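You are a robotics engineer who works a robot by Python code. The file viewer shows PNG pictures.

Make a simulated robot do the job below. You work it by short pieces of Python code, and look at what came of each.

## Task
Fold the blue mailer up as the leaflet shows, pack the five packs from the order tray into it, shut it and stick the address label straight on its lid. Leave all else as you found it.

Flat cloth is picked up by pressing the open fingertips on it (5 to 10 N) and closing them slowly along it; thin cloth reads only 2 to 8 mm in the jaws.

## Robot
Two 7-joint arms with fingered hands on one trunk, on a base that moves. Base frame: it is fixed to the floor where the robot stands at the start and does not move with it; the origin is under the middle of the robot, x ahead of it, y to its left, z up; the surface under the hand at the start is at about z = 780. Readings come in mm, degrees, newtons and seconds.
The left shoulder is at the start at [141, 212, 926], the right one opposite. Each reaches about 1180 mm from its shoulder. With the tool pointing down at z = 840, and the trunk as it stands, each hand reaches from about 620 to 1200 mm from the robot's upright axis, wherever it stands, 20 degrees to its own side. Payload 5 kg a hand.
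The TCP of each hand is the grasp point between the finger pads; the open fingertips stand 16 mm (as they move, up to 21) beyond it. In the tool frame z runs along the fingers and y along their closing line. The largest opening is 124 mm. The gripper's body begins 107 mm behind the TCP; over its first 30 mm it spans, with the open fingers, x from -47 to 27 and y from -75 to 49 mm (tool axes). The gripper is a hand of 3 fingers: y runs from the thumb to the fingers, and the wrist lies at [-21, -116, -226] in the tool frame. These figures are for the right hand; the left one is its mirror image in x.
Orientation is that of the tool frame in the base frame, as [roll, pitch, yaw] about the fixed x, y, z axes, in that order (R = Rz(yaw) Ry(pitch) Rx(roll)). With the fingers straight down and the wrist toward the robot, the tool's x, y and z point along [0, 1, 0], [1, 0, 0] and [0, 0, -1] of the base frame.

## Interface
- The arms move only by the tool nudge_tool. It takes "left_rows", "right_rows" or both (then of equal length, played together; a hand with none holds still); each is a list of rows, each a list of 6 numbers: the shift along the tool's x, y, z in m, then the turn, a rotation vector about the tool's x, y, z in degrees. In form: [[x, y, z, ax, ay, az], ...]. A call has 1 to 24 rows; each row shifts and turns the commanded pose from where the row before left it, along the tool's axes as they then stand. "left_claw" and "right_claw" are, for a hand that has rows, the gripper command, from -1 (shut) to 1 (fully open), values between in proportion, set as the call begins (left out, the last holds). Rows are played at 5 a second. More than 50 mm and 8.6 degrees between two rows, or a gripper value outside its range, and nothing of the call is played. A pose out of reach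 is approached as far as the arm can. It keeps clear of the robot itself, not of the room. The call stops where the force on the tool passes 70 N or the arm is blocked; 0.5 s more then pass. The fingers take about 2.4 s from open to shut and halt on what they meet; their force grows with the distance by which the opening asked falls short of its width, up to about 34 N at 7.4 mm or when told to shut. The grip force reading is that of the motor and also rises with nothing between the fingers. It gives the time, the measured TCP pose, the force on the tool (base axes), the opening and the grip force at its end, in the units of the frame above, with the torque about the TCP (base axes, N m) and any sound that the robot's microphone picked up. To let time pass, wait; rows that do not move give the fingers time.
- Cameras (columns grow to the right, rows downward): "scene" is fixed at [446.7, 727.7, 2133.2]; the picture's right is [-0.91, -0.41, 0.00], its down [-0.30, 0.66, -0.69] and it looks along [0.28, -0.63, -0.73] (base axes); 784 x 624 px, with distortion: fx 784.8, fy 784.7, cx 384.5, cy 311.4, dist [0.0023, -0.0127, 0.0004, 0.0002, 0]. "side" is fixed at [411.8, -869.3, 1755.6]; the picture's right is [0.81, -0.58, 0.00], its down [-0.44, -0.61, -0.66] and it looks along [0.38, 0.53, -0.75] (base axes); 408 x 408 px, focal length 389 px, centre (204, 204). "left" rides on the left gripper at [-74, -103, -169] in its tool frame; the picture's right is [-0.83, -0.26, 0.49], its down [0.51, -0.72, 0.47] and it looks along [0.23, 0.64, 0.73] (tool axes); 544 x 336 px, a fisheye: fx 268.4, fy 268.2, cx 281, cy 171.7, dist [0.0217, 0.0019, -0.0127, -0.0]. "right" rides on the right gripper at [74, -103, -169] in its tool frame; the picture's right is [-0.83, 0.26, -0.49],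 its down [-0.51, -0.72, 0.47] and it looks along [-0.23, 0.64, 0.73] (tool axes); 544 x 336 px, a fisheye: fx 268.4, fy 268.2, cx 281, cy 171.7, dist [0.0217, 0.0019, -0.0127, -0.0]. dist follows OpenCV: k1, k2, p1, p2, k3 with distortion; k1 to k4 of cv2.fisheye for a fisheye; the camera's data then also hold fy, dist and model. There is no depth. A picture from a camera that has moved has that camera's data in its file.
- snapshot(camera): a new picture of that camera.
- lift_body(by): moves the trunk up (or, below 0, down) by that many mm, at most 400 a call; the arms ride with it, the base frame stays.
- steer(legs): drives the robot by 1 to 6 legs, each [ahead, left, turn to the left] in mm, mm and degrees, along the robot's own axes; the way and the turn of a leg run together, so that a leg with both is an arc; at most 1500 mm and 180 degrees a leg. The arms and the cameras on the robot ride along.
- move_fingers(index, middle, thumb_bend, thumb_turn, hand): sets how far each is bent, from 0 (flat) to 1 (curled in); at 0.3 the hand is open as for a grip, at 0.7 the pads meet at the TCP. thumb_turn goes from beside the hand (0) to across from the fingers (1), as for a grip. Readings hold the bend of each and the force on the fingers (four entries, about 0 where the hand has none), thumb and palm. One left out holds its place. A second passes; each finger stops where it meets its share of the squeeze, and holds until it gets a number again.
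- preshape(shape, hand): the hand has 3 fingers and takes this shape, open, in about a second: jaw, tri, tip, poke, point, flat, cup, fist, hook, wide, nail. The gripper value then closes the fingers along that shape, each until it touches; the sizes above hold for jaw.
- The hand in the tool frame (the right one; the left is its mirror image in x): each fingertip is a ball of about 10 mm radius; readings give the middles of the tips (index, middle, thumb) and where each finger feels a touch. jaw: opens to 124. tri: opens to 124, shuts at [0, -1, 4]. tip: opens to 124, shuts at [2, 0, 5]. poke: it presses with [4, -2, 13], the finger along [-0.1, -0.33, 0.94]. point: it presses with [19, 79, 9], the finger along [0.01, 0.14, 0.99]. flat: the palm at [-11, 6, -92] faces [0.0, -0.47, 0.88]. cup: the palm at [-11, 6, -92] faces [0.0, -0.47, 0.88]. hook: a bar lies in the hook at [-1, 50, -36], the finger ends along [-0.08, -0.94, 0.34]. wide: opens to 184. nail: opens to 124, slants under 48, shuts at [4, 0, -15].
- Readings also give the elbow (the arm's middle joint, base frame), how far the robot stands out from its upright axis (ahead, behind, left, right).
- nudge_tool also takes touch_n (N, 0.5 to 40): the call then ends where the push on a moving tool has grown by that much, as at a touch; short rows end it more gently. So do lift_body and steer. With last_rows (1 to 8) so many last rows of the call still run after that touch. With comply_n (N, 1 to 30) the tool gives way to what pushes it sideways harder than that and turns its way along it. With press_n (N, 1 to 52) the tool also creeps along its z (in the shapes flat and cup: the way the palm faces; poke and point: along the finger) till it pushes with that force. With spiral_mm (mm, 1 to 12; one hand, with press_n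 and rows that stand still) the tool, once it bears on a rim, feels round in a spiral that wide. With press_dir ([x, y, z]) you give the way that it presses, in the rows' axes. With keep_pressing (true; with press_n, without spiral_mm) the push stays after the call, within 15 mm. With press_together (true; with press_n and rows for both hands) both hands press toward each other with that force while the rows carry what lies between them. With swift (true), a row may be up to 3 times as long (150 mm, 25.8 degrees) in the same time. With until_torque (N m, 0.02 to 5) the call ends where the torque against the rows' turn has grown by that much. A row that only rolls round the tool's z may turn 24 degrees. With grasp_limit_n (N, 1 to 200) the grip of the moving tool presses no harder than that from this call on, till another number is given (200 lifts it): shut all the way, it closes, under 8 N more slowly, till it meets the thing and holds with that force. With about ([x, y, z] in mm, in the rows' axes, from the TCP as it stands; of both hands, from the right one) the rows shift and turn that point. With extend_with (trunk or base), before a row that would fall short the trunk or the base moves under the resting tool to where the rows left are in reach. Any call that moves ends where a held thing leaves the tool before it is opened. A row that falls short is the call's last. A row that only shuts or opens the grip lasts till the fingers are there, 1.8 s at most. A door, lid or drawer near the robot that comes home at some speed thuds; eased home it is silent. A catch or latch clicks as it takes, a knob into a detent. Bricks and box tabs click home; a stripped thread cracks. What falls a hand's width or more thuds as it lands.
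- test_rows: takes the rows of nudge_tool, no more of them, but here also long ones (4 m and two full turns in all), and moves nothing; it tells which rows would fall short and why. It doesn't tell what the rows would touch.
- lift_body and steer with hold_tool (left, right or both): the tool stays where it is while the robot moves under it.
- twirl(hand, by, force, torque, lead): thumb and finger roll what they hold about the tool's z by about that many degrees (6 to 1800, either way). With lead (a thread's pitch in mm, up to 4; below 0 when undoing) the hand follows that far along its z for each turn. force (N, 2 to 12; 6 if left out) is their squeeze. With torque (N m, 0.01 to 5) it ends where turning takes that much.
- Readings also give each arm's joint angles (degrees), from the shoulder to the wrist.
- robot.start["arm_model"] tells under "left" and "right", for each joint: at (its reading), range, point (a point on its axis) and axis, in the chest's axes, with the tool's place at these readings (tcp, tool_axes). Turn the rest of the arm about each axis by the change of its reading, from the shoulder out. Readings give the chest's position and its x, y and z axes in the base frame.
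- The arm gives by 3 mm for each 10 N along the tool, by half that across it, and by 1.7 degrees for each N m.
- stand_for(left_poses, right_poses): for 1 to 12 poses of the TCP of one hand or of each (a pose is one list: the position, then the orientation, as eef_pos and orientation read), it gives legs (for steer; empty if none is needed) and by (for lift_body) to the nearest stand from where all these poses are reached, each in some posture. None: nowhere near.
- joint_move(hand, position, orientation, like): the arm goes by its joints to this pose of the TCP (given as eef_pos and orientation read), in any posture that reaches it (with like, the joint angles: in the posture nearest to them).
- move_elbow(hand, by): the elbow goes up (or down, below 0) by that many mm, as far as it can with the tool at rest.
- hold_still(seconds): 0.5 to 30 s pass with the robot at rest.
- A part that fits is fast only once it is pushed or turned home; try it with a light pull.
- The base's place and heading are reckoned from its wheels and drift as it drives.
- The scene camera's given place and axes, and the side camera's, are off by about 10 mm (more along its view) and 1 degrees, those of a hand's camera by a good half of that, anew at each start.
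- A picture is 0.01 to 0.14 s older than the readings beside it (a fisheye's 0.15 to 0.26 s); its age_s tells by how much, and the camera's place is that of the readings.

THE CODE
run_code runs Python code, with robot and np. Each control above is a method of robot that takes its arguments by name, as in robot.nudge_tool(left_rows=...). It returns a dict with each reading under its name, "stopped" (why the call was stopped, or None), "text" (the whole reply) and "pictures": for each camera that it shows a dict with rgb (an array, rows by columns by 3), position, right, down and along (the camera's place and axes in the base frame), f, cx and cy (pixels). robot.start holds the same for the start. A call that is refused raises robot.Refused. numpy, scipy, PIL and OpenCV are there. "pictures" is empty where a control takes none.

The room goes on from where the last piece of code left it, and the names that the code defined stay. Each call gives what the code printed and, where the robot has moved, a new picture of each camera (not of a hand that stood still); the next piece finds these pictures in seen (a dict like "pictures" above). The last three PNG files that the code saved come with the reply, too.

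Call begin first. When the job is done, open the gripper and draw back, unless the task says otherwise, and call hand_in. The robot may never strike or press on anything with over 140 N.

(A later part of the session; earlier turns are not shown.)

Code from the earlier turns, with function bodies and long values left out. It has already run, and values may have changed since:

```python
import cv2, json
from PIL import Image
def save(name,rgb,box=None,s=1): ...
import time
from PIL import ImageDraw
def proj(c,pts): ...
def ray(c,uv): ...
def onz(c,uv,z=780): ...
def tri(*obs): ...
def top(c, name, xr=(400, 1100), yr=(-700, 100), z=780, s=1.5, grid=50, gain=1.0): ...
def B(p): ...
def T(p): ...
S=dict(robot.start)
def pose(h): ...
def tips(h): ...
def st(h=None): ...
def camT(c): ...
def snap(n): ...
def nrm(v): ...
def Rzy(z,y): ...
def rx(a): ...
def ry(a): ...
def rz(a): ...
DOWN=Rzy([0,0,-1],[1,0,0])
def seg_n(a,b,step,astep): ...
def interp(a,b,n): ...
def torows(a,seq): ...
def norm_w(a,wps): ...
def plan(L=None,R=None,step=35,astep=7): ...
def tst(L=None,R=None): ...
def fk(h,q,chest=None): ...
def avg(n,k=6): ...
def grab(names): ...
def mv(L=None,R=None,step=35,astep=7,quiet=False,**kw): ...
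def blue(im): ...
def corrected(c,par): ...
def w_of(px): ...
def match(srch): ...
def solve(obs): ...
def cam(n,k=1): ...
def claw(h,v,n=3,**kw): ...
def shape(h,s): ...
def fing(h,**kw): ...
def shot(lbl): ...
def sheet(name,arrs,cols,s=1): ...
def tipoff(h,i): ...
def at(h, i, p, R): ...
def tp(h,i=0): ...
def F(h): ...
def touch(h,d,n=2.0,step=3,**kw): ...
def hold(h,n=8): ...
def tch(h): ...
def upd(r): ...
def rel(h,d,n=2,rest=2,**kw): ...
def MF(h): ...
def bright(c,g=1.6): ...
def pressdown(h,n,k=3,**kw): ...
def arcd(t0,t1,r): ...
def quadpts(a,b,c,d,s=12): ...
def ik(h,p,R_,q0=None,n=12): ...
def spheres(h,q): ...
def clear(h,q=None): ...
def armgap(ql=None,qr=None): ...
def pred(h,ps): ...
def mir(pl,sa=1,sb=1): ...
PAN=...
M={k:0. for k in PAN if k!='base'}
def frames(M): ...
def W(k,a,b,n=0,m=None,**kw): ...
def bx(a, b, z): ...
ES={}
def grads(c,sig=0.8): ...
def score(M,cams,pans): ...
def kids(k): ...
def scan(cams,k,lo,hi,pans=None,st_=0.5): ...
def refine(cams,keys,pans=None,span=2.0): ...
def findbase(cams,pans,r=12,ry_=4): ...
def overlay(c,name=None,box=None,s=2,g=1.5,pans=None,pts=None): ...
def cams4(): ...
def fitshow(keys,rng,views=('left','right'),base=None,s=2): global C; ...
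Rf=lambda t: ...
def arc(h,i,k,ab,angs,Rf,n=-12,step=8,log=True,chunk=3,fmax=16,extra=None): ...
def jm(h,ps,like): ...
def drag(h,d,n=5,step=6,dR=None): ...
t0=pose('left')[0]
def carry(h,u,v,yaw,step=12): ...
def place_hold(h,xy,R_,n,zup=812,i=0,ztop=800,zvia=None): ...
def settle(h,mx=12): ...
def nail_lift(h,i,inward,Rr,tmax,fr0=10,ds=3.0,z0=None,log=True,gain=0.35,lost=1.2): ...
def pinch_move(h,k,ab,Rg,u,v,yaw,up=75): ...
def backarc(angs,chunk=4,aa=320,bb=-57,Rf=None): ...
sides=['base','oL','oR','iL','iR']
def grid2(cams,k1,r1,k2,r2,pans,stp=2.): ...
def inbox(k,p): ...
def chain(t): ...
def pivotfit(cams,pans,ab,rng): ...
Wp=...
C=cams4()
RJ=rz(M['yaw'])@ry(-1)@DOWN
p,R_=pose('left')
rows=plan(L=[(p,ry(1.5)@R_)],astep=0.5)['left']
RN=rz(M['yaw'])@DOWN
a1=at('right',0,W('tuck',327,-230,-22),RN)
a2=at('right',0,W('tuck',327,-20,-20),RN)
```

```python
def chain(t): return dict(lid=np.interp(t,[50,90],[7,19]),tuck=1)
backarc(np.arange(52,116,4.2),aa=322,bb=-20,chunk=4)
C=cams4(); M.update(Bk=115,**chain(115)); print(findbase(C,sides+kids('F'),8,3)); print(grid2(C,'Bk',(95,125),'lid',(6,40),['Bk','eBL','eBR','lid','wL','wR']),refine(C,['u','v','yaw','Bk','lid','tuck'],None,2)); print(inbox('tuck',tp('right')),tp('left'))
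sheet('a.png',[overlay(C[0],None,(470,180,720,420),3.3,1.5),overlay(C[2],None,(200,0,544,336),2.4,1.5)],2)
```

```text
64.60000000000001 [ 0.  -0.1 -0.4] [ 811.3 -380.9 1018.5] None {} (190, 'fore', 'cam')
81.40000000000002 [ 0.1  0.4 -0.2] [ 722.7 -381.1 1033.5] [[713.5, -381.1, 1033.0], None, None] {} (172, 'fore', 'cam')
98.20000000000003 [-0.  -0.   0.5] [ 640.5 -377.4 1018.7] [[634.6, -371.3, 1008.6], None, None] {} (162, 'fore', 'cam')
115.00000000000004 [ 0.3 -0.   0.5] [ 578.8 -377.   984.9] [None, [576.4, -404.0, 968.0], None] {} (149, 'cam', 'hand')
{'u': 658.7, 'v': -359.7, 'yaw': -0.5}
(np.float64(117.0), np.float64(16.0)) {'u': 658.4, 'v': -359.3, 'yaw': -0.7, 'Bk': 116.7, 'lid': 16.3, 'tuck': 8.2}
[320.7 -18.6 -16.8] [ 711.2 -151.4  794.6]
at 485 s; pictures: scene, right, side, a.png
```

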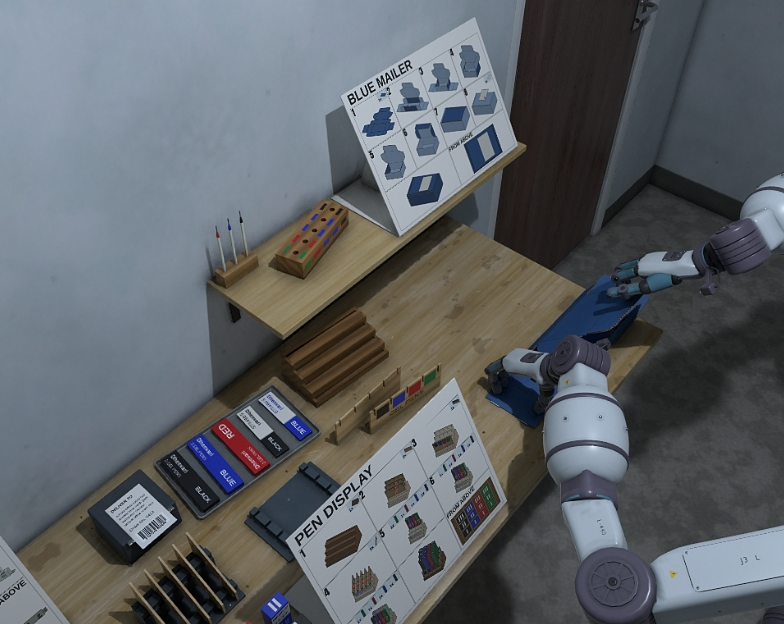

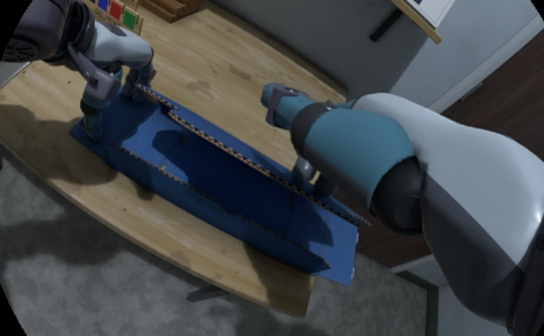

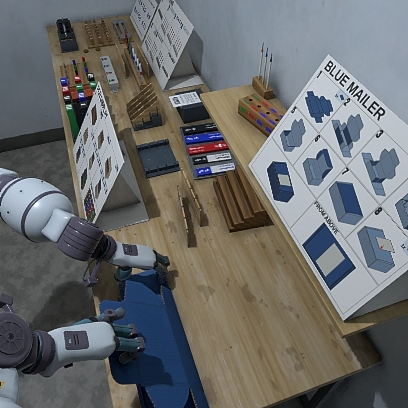

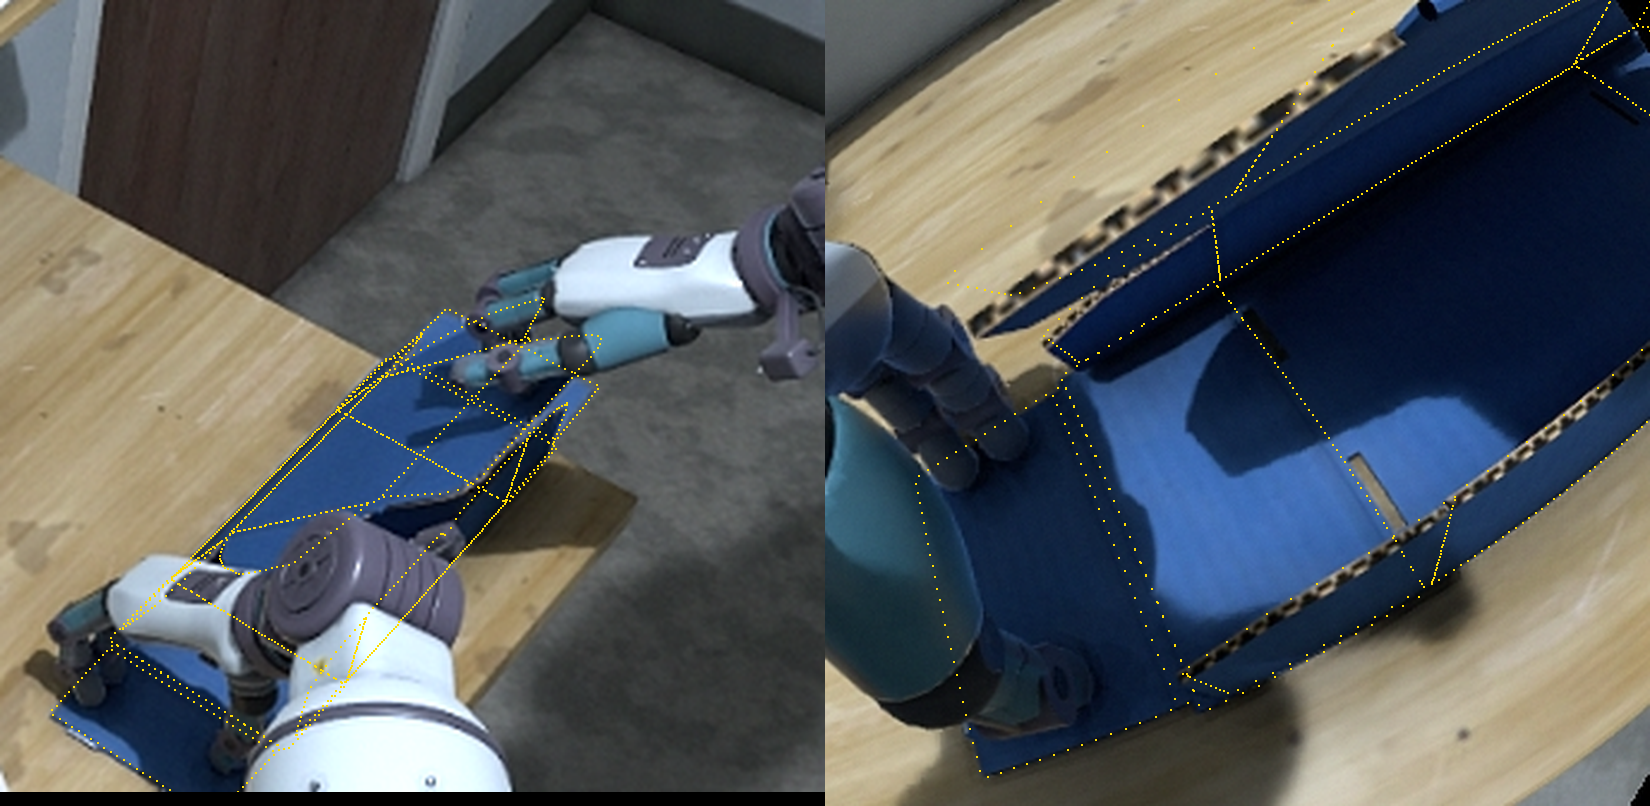

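```python
def chain(t): return dict(lid=17,tuck=1)
backarc(np.linspace(119,141,8),aa=322,bb=-20,chunk=4)
C=cams4(); M.update(Bk=141,**chain(141)); print(grid2(C,'Bk',(125,155),'lid',(6,30),['Bk','eBL','eBR','lid','wL','wR']),refine(C,['Bk','lid','tuck'],None,2))
a=overlay(C[2],None,(200,0,544,336),2.2,1.5)
Wp=[at('right',0,W('tuck',322,-20,-14,Bk=b_,lid=l_,tuck=0),RN) for b_,l_ in((132,14),(120,11),(108,8),(96,5),(86,3),(78,2),(72,0))]
mv(R=Wp,step=15,quiet=True); print(tch('right'),clear('right'))
C=cams4(); M['tuck']=0; print(grid2(C,'Bk',(70,105),'lid',(-6,20),['Bk','eBL','eBR','lid','wL','wR']),refine(C,['u','v','yaw','Bk','lid','tuck','F'],None,2))
sheet('a.png',[a,overlay(C[2],None,(200,0,544,336),2.2,1.5)],2)
```

```text
128.42857142857142 [ 0.8 -0.6  0.4] [ 540.5 -378.2  949.1] [None, [538.5, -403.1, 932.0], None] {} (139, 'cam', 'hand')
141.0 [0.2 0.  0.8] [ 506.6 -378.6  904.3] [None, [504.7, -405.6, 887.0], None] {} (138, 'cam', 'hand')
(np.float64(135.0), np.float64(28.0)) {'Bk': 133.9, 'lid': 29.8, 'tuck': -0.5}
None {}
(np.float64(94.0), np.float64(4.0)) {'u': 659.0, 'v': -359.1, 'yaw': -0.4, 'Bk': 95.0, 'lid': 2.8, 'tuck': 0.9, 'F': 88.9}
at 496 s; pictures: scene, right, side, a.png
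```

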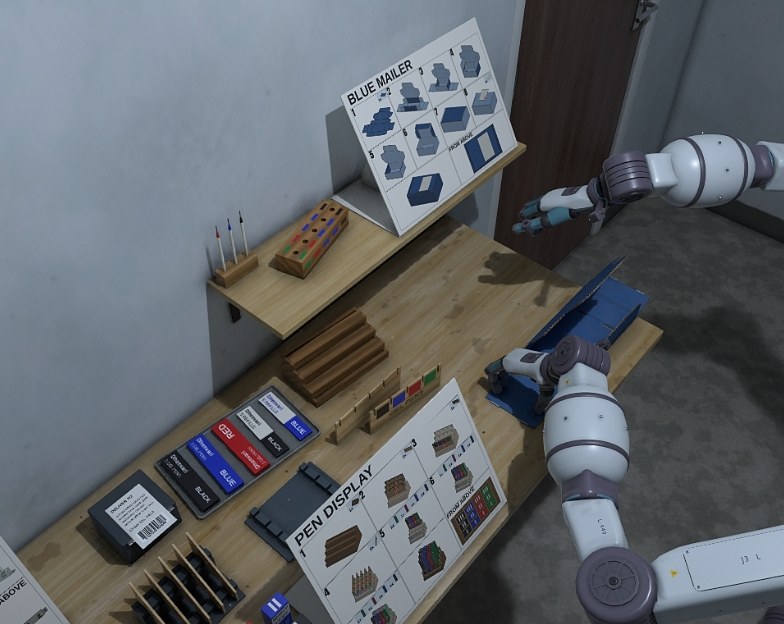

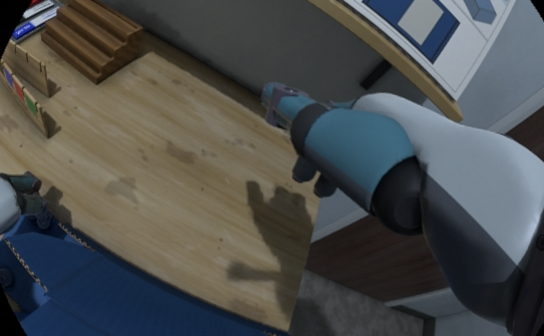

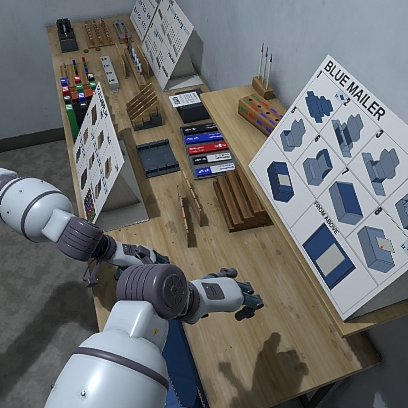

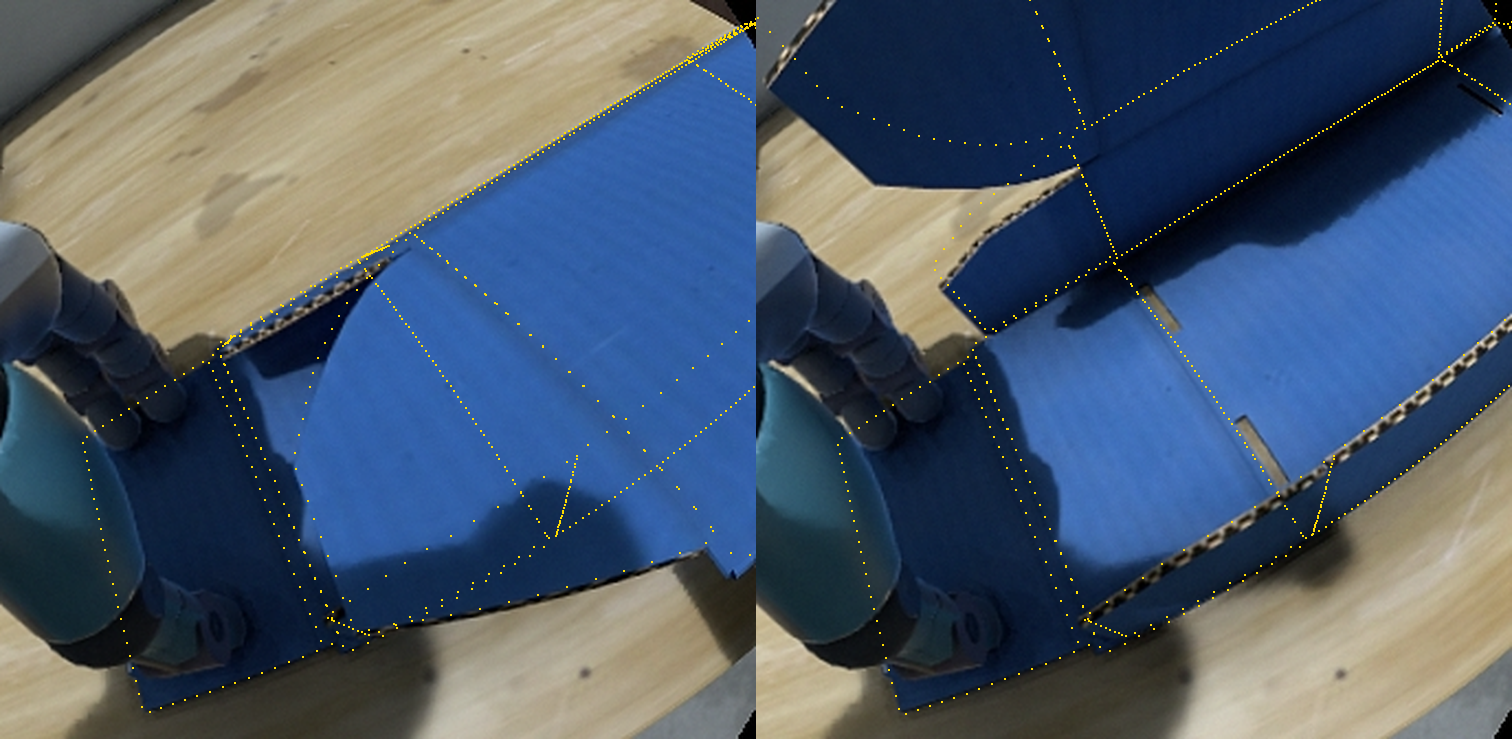

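```python
from matplotlib.path import Path as MPath
PP={k:MPath(np.array(v[2])) for k,v in PAN.items()}
BND={k:(np.min(v[2],0),np.max(v[2],0)) for k,v in PAN.items()}
DP={}
for k,(_,_,pl) in PAN.items():
    pts=[]
    for p,q in zip(pl,pl[1:]+pl[:1]):
        p=np.array([*p,0.]);q=np.array([*q,0.]);n=max(1,int(np.linalg.norm(q-p)/14))
        pts+=[p+(q-p)*t for t in np.arange(n)/n]
    DP[k]=np.array(pts)
def visible(c,P_,Fm):
    vis=np.ones(len(P_),bool)
    for k,(Rm,t) in Fm.items():
        o=Rm.T@(c['position']-t); q=(P_-t)@Rm
        cand=(q[:,2]*np.sign(o[2])<-2.5)&vis
        if not cand.any(): continue
        s=o[2]/(o[2]-q[cand,2]); x=o[:2]+(q[cand,:2]-o[:2])*s[:,None]
        idx=np.where(cand)[0]; vis[idx[PP[k].contains_points(x)]]=False
    return vis
def classes(c):
    f=cv2.GaussianBlur(c['rgb'].astype(np.float32),(0,0),0.5); R_,G_,B_=f[...,0],f[...,1],f[...,2]
    bl=(B_-R_)/(B_+R_+6); gb=(B_-G_)/(B_+G_+6)
    isb=np.clip((bl-0.22)/0.12,0,1)*np.clip((gb-0.12)/0.06,0,1)
    wood=np.clip((-bl-0.03)/0.08,0,1)
    c['Wt']=(isb-wood-0.3*(1-isb)*(1-wood)).astype(np.float32)
    d=np.linalg.norm(c['position']-bx(0,0,40)); c['ws']=d/c['f']   # mm per pixel
def score(M,cams,pans,sil=True):
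    Fm=frames(M); P_=np.vstack([ES[k][0]@Fm[k][0].T+Fm[k][1] for k in pans]);D_=np.vstack([ES[k][1]@Fm[k][0].T for k in pans]); s=0
    if sil: polys=[DP[k]@Fm[k][0].T+Fm[k][1] for k in PAN]; allp=np.vstack(polys); cut=np.cumsum([len(p) for p in polys])[:-1]
    for c in cams:
        if 'G' not in c: grads(c)
        if 'Wt' not in c: classes(c)
        v=visible(c,P_,Fm)
        if v.any():
            uv=proj(c,P_[v]);d=proj(c,P_[v]+D_[v])-uv;d/=np.linalg.norm(d,axis=1,keepdims=True)+1e-9
            x=uv[:,0:1].astype(np.float32);y=uv[:,1:2].astype(np.float32);tot=0
            for gx,gy in c['G']:
                a=cv2.remap(gx,x,y,cv2.INTER_LINEAR)[:,0];b=cv2.remap(gy,x,y,cv2.INTER_LINEAR)[:,0]
                tot=tot+np.maximum(np.abs(a*d[:,1]-b*d[:,0])-1.5*np.abs(a*d[:,0]+b*d[:,1]),0)
            s+=(np.tanh(tot/0.15)-0.1).sum()
        if sil:
            m=np.zeros(c['Wt'].shape,np.uint8)
            for pl in np.split(proj(c,allp),cut):
                pl=pl[pl[:,0]>-5000]
                if len(pl)>2: cv2.fillPoly(m,[np.round(pl*8).astype(np.int32)],1,shift=3)
            s+=cv2.mean(c['Wt'],m)[0]*cv2.countNonZero(m)*min(c['ws'],1.5)**2/40
    return s
def overlay(c,name=None,box=None,s=2,g=1.5,pans=None,pts=None):
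    H,W_=c['rgb'].shape[:2]; Fm=frames(M)
    box=box or (0,0,W_,H)
    I=Image.fromarray(bright(c,g)).crop(box); I=I.resize((int(I.width*s),int(I.height*s)),Image.LANCZOS); D=ImageDraw.Draw(I)
    for k in (PAN if pans is None else pans):
        P_=ES[k][0]@Fm[k][0].T+Fm[k][1]; P_=P_[visible(c,P_,Fm)]
        if len(P_):
            for u,v in (proj(c,P_)+0.5-box[:2])*s: D.rectangle([u-.5,v-.5,u+.5,v+.5],fill=(255,220,0))
    if pts is not None:
        for u,v in (proj(c,pts)+0.5-box[:2])*s: D.ellipse([u-3,v-3,u+3,v+3],outline=(255,0,0))
    if name: I.save(name)
    return np.array(I)
def scan(cams,k,lo,hi,pans=None,st_=1.):
    xs=np.arange(lo,hi+1e-6,st_); ss=np.array([score({**M,k:x},cams,pans or kids(k)) for x in xs]); M[k]=float(xs[ss.argmax()]); return k,M[k]
def findbase(cams,pans=None,r=8,ry_=3):
    pans=pans or list(PAN)
    refine(cams,['u','v','yaw'],pans,r*0.7); return refine(cams,['u','v','yaw'],pans,1.5)
t0=time.time()
print(grid2(C,'Bk',(90,116),'lid',(-12,14),['Bk','eBL','eBR','lid','wL','wR']),refine(C,['u','v','yaw','Bk','lid','tuck','F'],None,2),time.time()-t0)
sheet('a.png',[overlay(C[0],None,(470,220,700,440),3.3,1.5),overlay(C[2],None,(200,0,544,336),2.2,1.5)],2)
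```

```text
Traceback (most recent call last):
  File "code58", line 2, in <module>
    from matplotlib.path import Path as MPath
ModuleNotFoundError: No module named 'matplotlib'
at 496 s; pictures: none, as the robot has not moved
```

```python
PM={}
for k,v in PAN.items():
    m=np.zeros((700,700),np.uint8); cv2.fillPoly(m,[np.round(np.array(v[2])+350).astype(np.int32)[:,::-1].copy()],1); PM[k]=m>0
DP={}
for k,(_,_,pl) in PAN.items():
    pts=[]
    for p,q in zip(pl,pl[1:]+pl[:1]):
        p=np.array([*p,0.]);q=np.array([*q,0.]);n=max(1,int(np.linalg.norm(q-p)/14))
        pts+=[p+(q-p)*t for t in np.arange(n)/n]
    DP[k]=np.array(pts)
def visible(c,P_,Fm):
    vis=np.ones(len(P_),bool)
    for k,(Rm,t) in Fm.items():
        o=Rm.T@(c['position']-t); q=(P_-t)@Rm
        cand=(q[:,2]*np.sign(o[2])<-2.5)&vis
        if not cand.any(): continue
        s=o[2]/(o[2]-q[cand,2]); x=np.clip(np.round(o[:2]+(q[cand,:2]-o[:2])*s[:,None]+350),0,699).astype(int)
        idx=np.where(cand)[0]; vis[idx[PM[k][x[:,0],x[:,1]]]]=False
    return vis
def classes(c):
    f=cv2.GaussianBlur(c['rgb'].astype(np.float32),(0,0),0.5); R_,G_,B_=f[...,0],f[...,1],f[...,2]
    bl=(B_-R_)/(B_+R_+6); gb=(B_-G_)/(B_+G_+6)
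    isb=np.clip((bl-0.22)/0.12,0,1)*np.clip((gb-0.12)/0.06,0,1)
    wood=np.clip((-bl-0.03)/0.08,0,1)
    c['Wt']=(isb-wood-0.3*(1-isb)*(1-wood)).astype(np.float32)
    d=np.linalg.norm(c['position']-bx(0,0,40)); c['ws']=d/c['f']   # mm per pixel
def score(M,cams,pans,sil=True):
    Fm=frames(M); P_=np.vstack([ES[k][0]@Fm[k][0].T+Fm[k][1] for k in pans]);D_=np.vstack([ES[k][1]@Fm[k][0].T for k in pans]); s=0
    if sil: polys=[DP[k]@Fm[k][0].T+Fm[k][1] for k in PAN]; allp=np.vstack(polys); cut=np.cumsum([len(p) for p in polys])[:-1]
    for c in cams:
        if 'G' not in c: grads(c)
        if 'Wt' not in c: classes(c)
        v=visible(c,P_,Fm)
        if v.any():
            uv=proj(c,P_[v]);d=proj(c,P_[v]+D_[v])-uv;d/=np.linalg.norm(d,axis=1,keepdims=True)+1e-9
            x=uv[:,0:1].astype(np.float32);y=uv[:,1:2].astype(np.float32);tot=0
            for gx,gy in c['G']:
                a=cv2.remap(gx,x,y,cv2.INTER_LINEAR)[:,0];b=cv2.remap(gy,x,y,cv2.INTER_LINEAR)[:,0]
                tot=tot+np.maximum(np.abs(a*d[:,1]-b*d[:,0])-1.5*np.abs(a*d[:,0]+b*d[:,1]),0)
            s+=(np.tanh(tot/0.15)-0.1).sum()
        if sil:
            m=np.zeros(c['Wt'].shape,np.uint8)
            for pl in np.split(proj(c,allp),cut):
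                pl=pl[pl[:,0]>-5000]
                if len(pl)>2: cv2.fillPoly(m,[np.round(pl*8).astype(np.int32)],1,shift=3)
            s+=cv2.mean(c['Wt'],m)[0]*cv2.countNonZero(m)*min(c['ws'],1.5)**2/40
    return s
def overlay(c,name=None,box=None,s=2,g=1.5,pans=None,pts=None):
    H,W_=c['rgb'].shape[:2]; Fm=frames(M)
    box=box or (0,0,W_,H)
    I=Image.fromarray(bright(c,g)).crop(box); I=I.resize((int(I.width*s),int(I.height*s)),Image.LANCZOS); D=ImageDraw.Draw(I)
    for k in (PAN if pans is None else pans):
        P_=ES[k][0]@Fm[k][0].T+Fm[k][1]; P_=P_[visible(c,P_,Fm)]
        if len(P_):
            for u,v in (proj(c,P_)+0.5-box[:2])*s: D.rectangle([u-.5,v-.5,u+.5,v+.5],fill=(255,220,0))
    if pts is not None:
        for u,v in (proj(c,pts)+0.5-box[:2])*s: D.ellipse([u-3,v-3,u+3,v+3],outline=(255,0,0))
    if name: I.save(name)
    return np.array(I)
def scan(cams,k,lo,hi,pans=None,st_=1.):
    xs=np.arange(lo,hi+1e-6,st_); ss=np.array([score({**M,k:x},cams,pans or kids(k)) for x in xs]); M[k]=float(xs[ss.argmax()]); return k,M[k]
def findbase(cams,pans=None,r=8,ry_=3):
    pans=pans or list(PAN)
    refine(cams,['u','v','yaw'],pans,r*0.7); return refine(cams,['u','v','yaw'],pans,1.5)
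t0=time.time()
print(grid2(C,'Bk',(90,116),'lid',(-12,14),['Bk','eBL','eBR','lid','wL','wR']),refine(C,['u','v','yaw','Bk','lid','tuck','F'],None,2),time.time()-t0)
sheet('a.png',[overlay(C[0],None,(470,220,700,440),3.3,1.5),overlay(C[2],None,(200,0,544,336),2.2,1.5)],2)
```

```text
(np.float64(104.0), np.float64(8.0)) {'u': 658.8, 'v': -359.0, 'yaw': -0.4, 'Bk': 103.4, 'lid': 9.6, 'tuck': -1.9, 'F': 89.0} 3.0103530883789062
at 496 s; pictures: a.png
```

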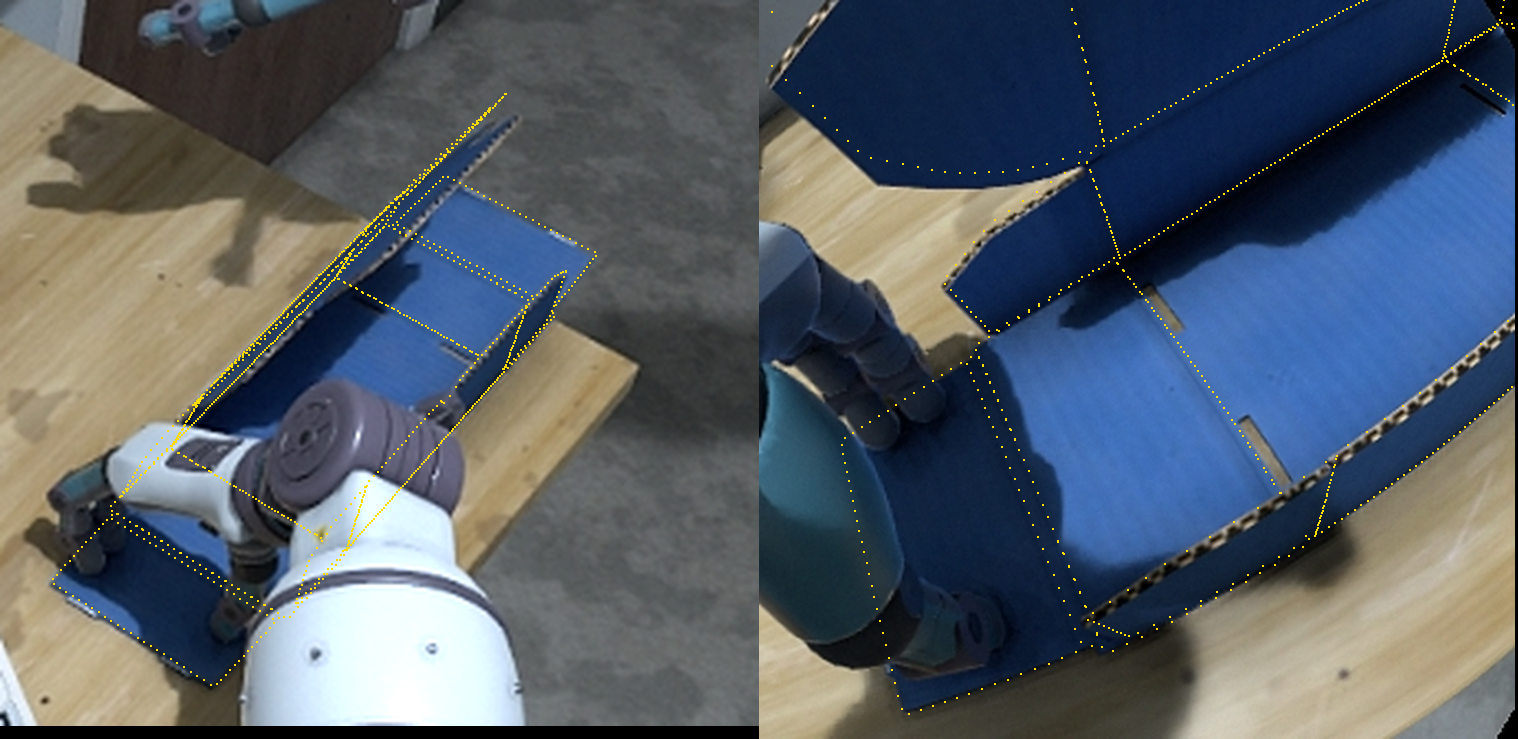

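```python
print(scan(C,'lid',0,25),scan(C,'tuck',-10,10))
mv(R=[pose('right')[0]+[0,-10,50],([640,-400,1085],RN),([500,-400,1080],RN)],quiet=True)
shape('right','jaw'); claw('right',0.3,4); settle('right')
def pushback(d1,d0=-32,r=250,b=-35):
    def P_(d): 
        a=np.radians(d); return at('right',0,bx(69.5+r*np.sin(a)-12*np.cos(a),b,1.5+r*np.cos(a)+12*np.sin(a)),RN)
    s=P_(d0); mv(R=[(s[0]+[-10,0,45],RN),s],quiet=True)
    mv(R=[P_(d) for d in np.linspace(d0,d1,10)[1:]],step=15,quiet=True); print(tch('right'),clear('right'))
    c=cams4(); M.update(Bk=90-d1*0.6,lid=-d1*.4); print('pushed',grid2(c,'Bk',(55,100),'lid',(-30,16),['Bk','eBL','eBR','lid','wL','wR'],3),refine(c,['Bk','lid','tuck'],kids('Bk'),2))
    mv(R=[P_(d) for d in np.linspace(d1,d0,6)[1:]],step=25,quiet=True)
    global C
    C=cams4(); print('rest',grid2(C,'Bk',(75,110),'lid',(-16,20),['Bk','eBL','eBR','lid','wL','wR'],3),refine(C,['Bk','lid','tuck'],kids('Bk'),2))
pushback(15)
sheet('a.png',[overlay(C[3],None,(0,0,330,336),2.2,1.5),overlay(C[2],None,(200,0,544,336),2.2,1.5)],2)
```

```text
('lid', 10.0) ('tuck', 10.0)
right [[9.4, 50.1, 4.8], [-14.6, 50.0, 4.5], [0.1, -51.3, 3.5]] [0.44, 0.44, 0.46, 0.99]
None {}
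pushed (np.int64(70), np.int64(3)) {'Bk': 70.5, 'lid': 4.3, 'tuck': 1.5}
rest (np.int64(87), np.int64(5)) {'Bk': 88.0, 'lid': 2.6, 'tuck': 4.6}
at 512 s; pictures: scene, right, side, a.png
```

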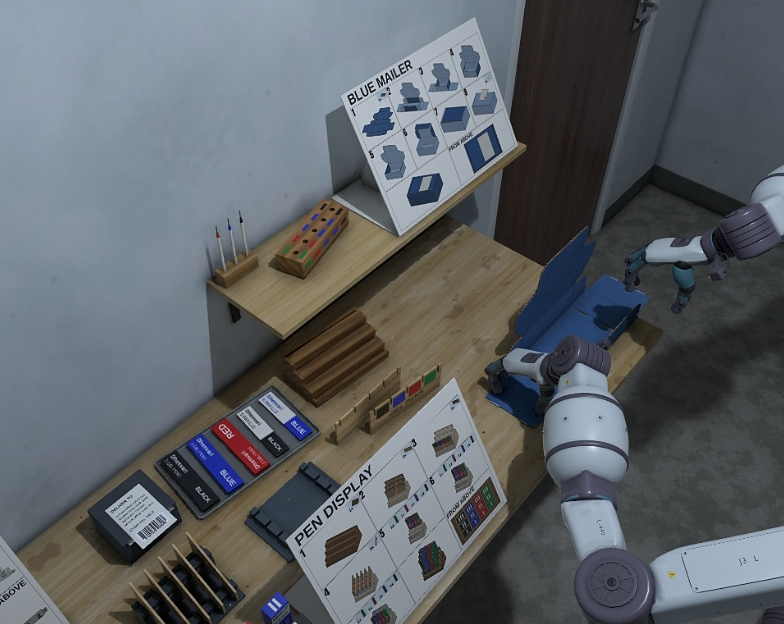

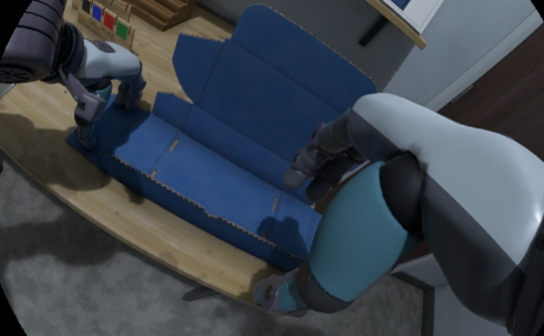

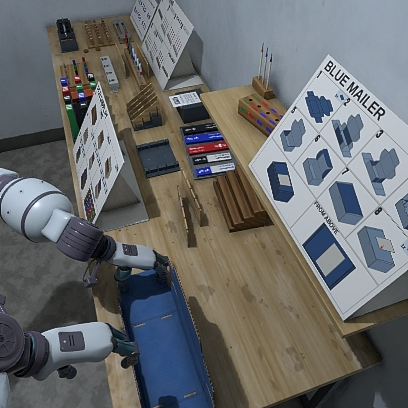

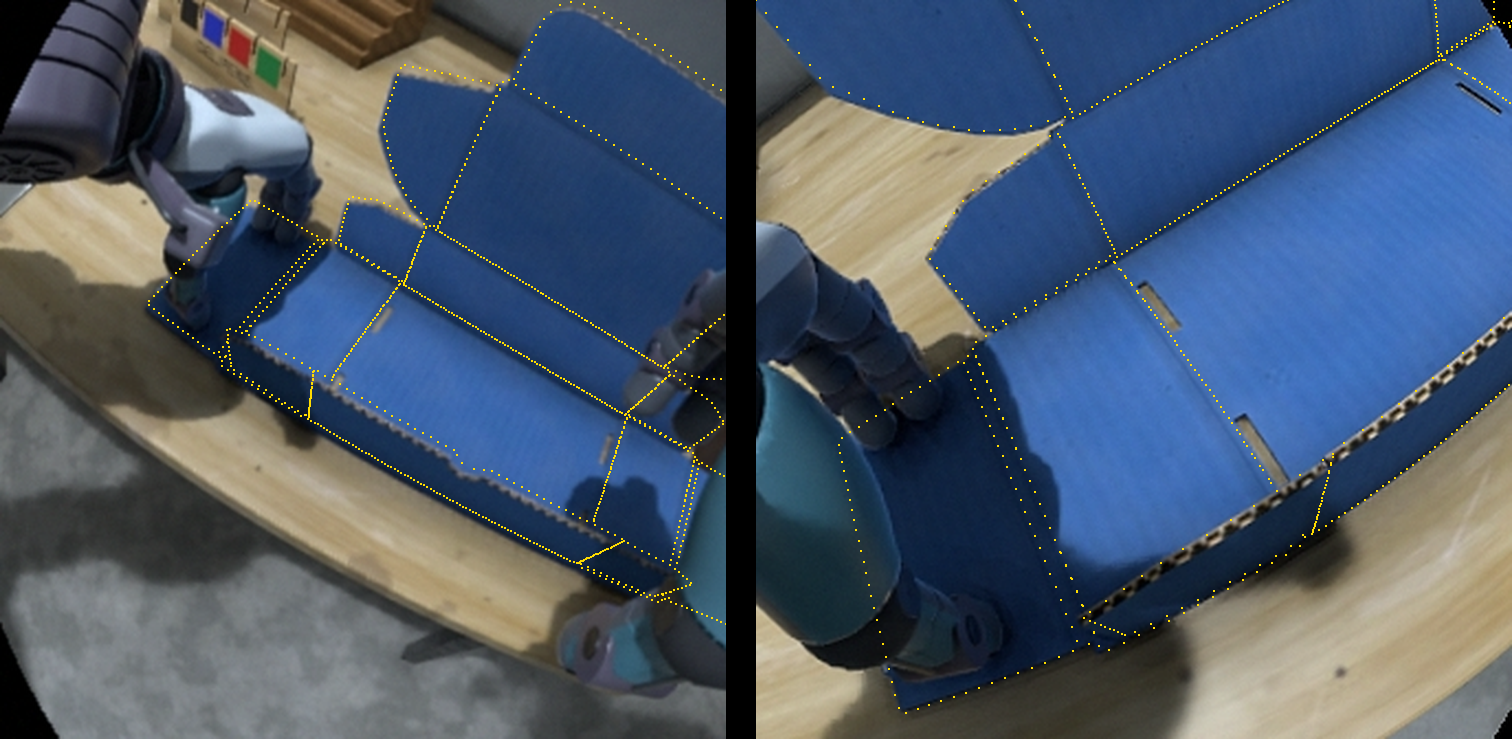

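```python
RL=rz(-75)@ry(-35)@DOWN
mv(L=[pose('left')[0]+[0,0,100],([520,-80,1010],rz(-35)@ry(-10)@DOWN)],R=[([480,-520,1080],DOWN)],quiet=True)
pred('left',([470,-100,1100],RL))
mv(L=[([470,-100,1100],RL)]); 
c=cam('left'); d=ray(c,(410,150)); print(c['position'],d)
pc=c['position']+d*270; xh=-d; zz=nrm(np.array([0,0,-1.])-xh*(-xh[2])); Rv=np.stack([xh,np.cross(zz,xh),zz],1); pv=pc-Rv@np.array([0,0,-55.])
print(pv,Rv.round(2)); q=pred('right',(pv,Rv)); print(armgap(None,q))
```

```text
>> ['stopped in row 3 (left hand): the held thing left the tool; the commanded pose is now the measured one']
left q [88.0, 76.0, -47.0, 120.0, 137.0, -46.0, -50.0] err 0.0 {}
left p [ 465.7 -100.4 1103. ] y [0.21, -0.79, 0.57] z [0.15, -0.55, -0.82] F [-0.2 -0.2 -0.9] w 78.5 g 0.0 elb [  77.  369. 1119.] q [86.0, 76.0, -44.0, 121.0, 137.0, -46.0, -50.0]
[ 342.3   59.5 1182. ] [ 0.  -0.9 -0.4]
[ 348.5 -168.3 1027.1] [[-0.   1.  -0. ]
 [ 0.9  0.   0.4]
 [ 0.4  0.  -0.9]]
right q [120.0, 25.0, -80.0, 143.0, 54.0, -95.0, 120.0] err 0.0 {}
(120, 'hand', 'hand')
at 516 s; pictures: scene, right, left, side
```

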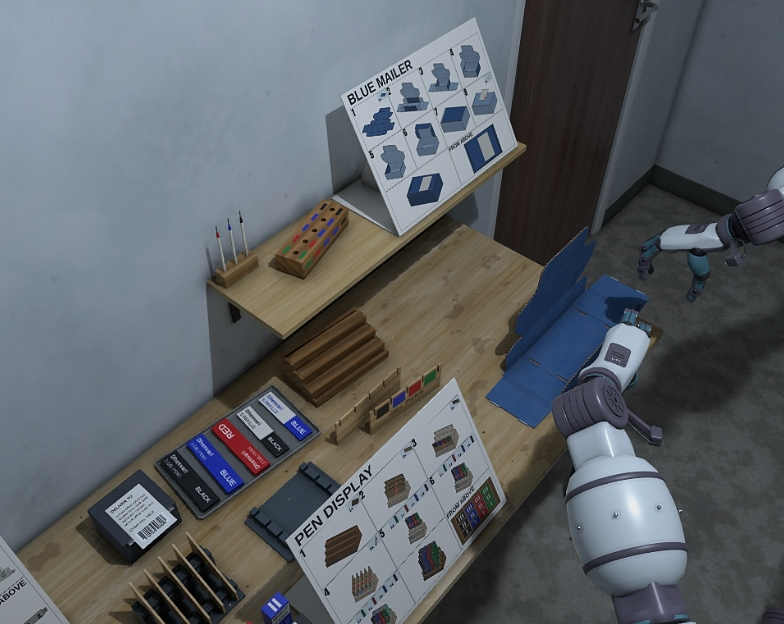

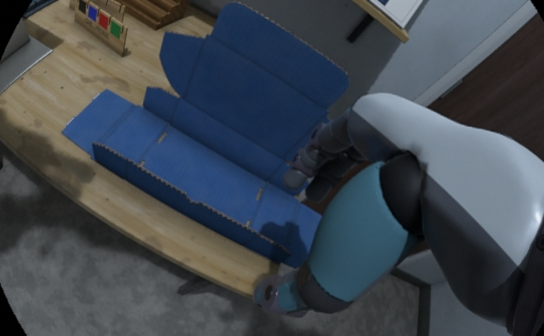

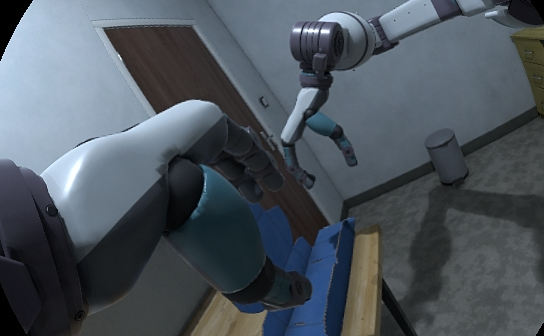

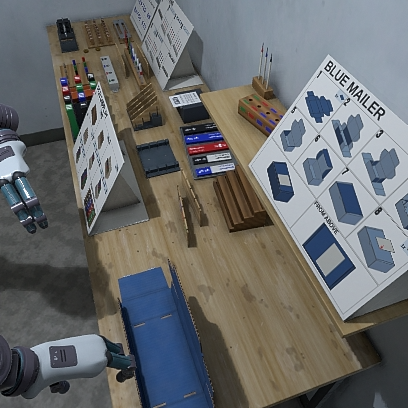

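```python
_mv0=mv
class Halt(Exception): pass
def mv(L=None,R=None,**kw):
    r=_mv0(L,R,**kw)
    if r['stopped'] and 'held thing left' in r['text']: r=_mv0(L,R,**kw) if (L is None or len(L)==1) and (R is None or len(R)==1) else r
    if (r['stopped'] and 'touch_n' not in kw) or 'out of reach' in r['text']: raise Halt(r['stopped'] or 'reach')
    return r
sh=np.array([80,0,0.])
mv(L=[pose('left')[0]+sh],R=[(pv+sh+[0,-150,0],DOWN),(pv+sh,Rv)])
def toolview(c,h,x=0,yr=(-130,130),zr=(-200,30),s=2.2):
    p,R_=pose(h); H=int((zr[1]-zr[0])*s);W_=int((yr[1]-yr[0])*s); vv,uu=np.mgrid[0:H,0:W_]
    L_=np.stack([np.full(vv.shape,x),yr[0]+uu/s,zr[0]+vv/s],-1).reshape(-1,3)
    uv=proj(c,L_@R_.T+p).reshape(H,W_,2).astype(np.float32); I=Image.fromarray(cv2.remap(bright(c,2.2),uv[...,0],uv[...,1],cv2.INTER_CUBIC)); D=ImageDraw.Draw(I,'RGBA')
    for y in range(-120,121,20): D.line([((y-yr[0])*s,0),((y-yr[0])*s,H)],fill=(255,255,0,60 if y else 140)); D.text(((y-yr[0])*s+1,H-12),str(y),fill='yellow')
    for z in range(-200,21,20): D.line([(0,(z-zr[0])*s),(W_,(z-zr[0])*s)],fill=(255,255,0,60 if z else 140)); D.text((1,(z-zr[0])*s),str(z),fill='yellow')
    for t in S[h+'_fingertips']: u,v=(t[1]-yr[0])*s,(t[2]-zr[0])*s; D.ellipse([u-3,v-3,u+3,v+3],outline='red')
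    return np.array(I)
ims=[]
def tv(lbl): settle('right'); ims.append(toolview(cam('left'),'right',8))
claw('right',1,6); tv('jaw open'); claw('right',-0.4,8); tv('jaw 37'); claw('right',-1,8); tv('jaw 0')
shape('right','poke'); tv('poke'); shape('right','point'); tv('point'); shape('right','tip'); claw('right',1,6); tv('tip')
sheet('a.png',ims,3)
```

```text
left p [ 545.7 -101.7 1101.4] y [0.21, -0.79, 0.58] z [0.15, -0.56, -0.82] F [ 0.2 -0.6  0.2] w 78.5 g 0.1 elb [ 144.  345. 1095.] q [92.0, 67.0, -48.0, 109.0, 133.0, -52.0, -50.0]
right p [ 428.3 -167.1 1027.9] y [1.0, 0.03, 0.0] z [-0.01, 0.39, -0.92] F [ 1.   0.3 -0.1] w 78.5 g 0.1 elb [ 402. -708. 1164.] q [119.0, 29.0, -80.0, 134.0, 53.0, -88.0, 110.0]
right [[9.4, 71.3, 3.8], [-16.5, 71.4, 4.9], [0.4, -71.7, 2.3]] [0.3, 0.3, 0.33, 0.97]
right [[8.6, 27.7, 5.3], [-15.3, 28.2, 4.8], [0.4, -30.0, 4.3]] [0.58, 0.58, 0.59, 1.0]
right [[7.8, 5.2, 4.4], [-14.8, 2.0, 2.9], [-1.2, -4.9, 1.7]] [0.71, 0.72, 0.72, 1.0]
right [[4.0, 2.6, 4.2], [-12.8, -3.8, -57.1], [8.9, -3.4, -49.1]] [0.71, 0.93, 1.0, 1.0]
right [[19.0, 78.1, -0.3], [-13.3, -9.2, -68.3], [23.2, 36.3, -32.9]] [0.28, 1.0, 1.0, 0.86]
right [[-0.5, 71.5, 3.0], [-12.9, -4.6, -57.3], [0.0, -71.9, 2.9]] [0.3, 0.93, 0.34, 0.97]
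at 541 s; pictures: scene, right, left, side, a.png
```

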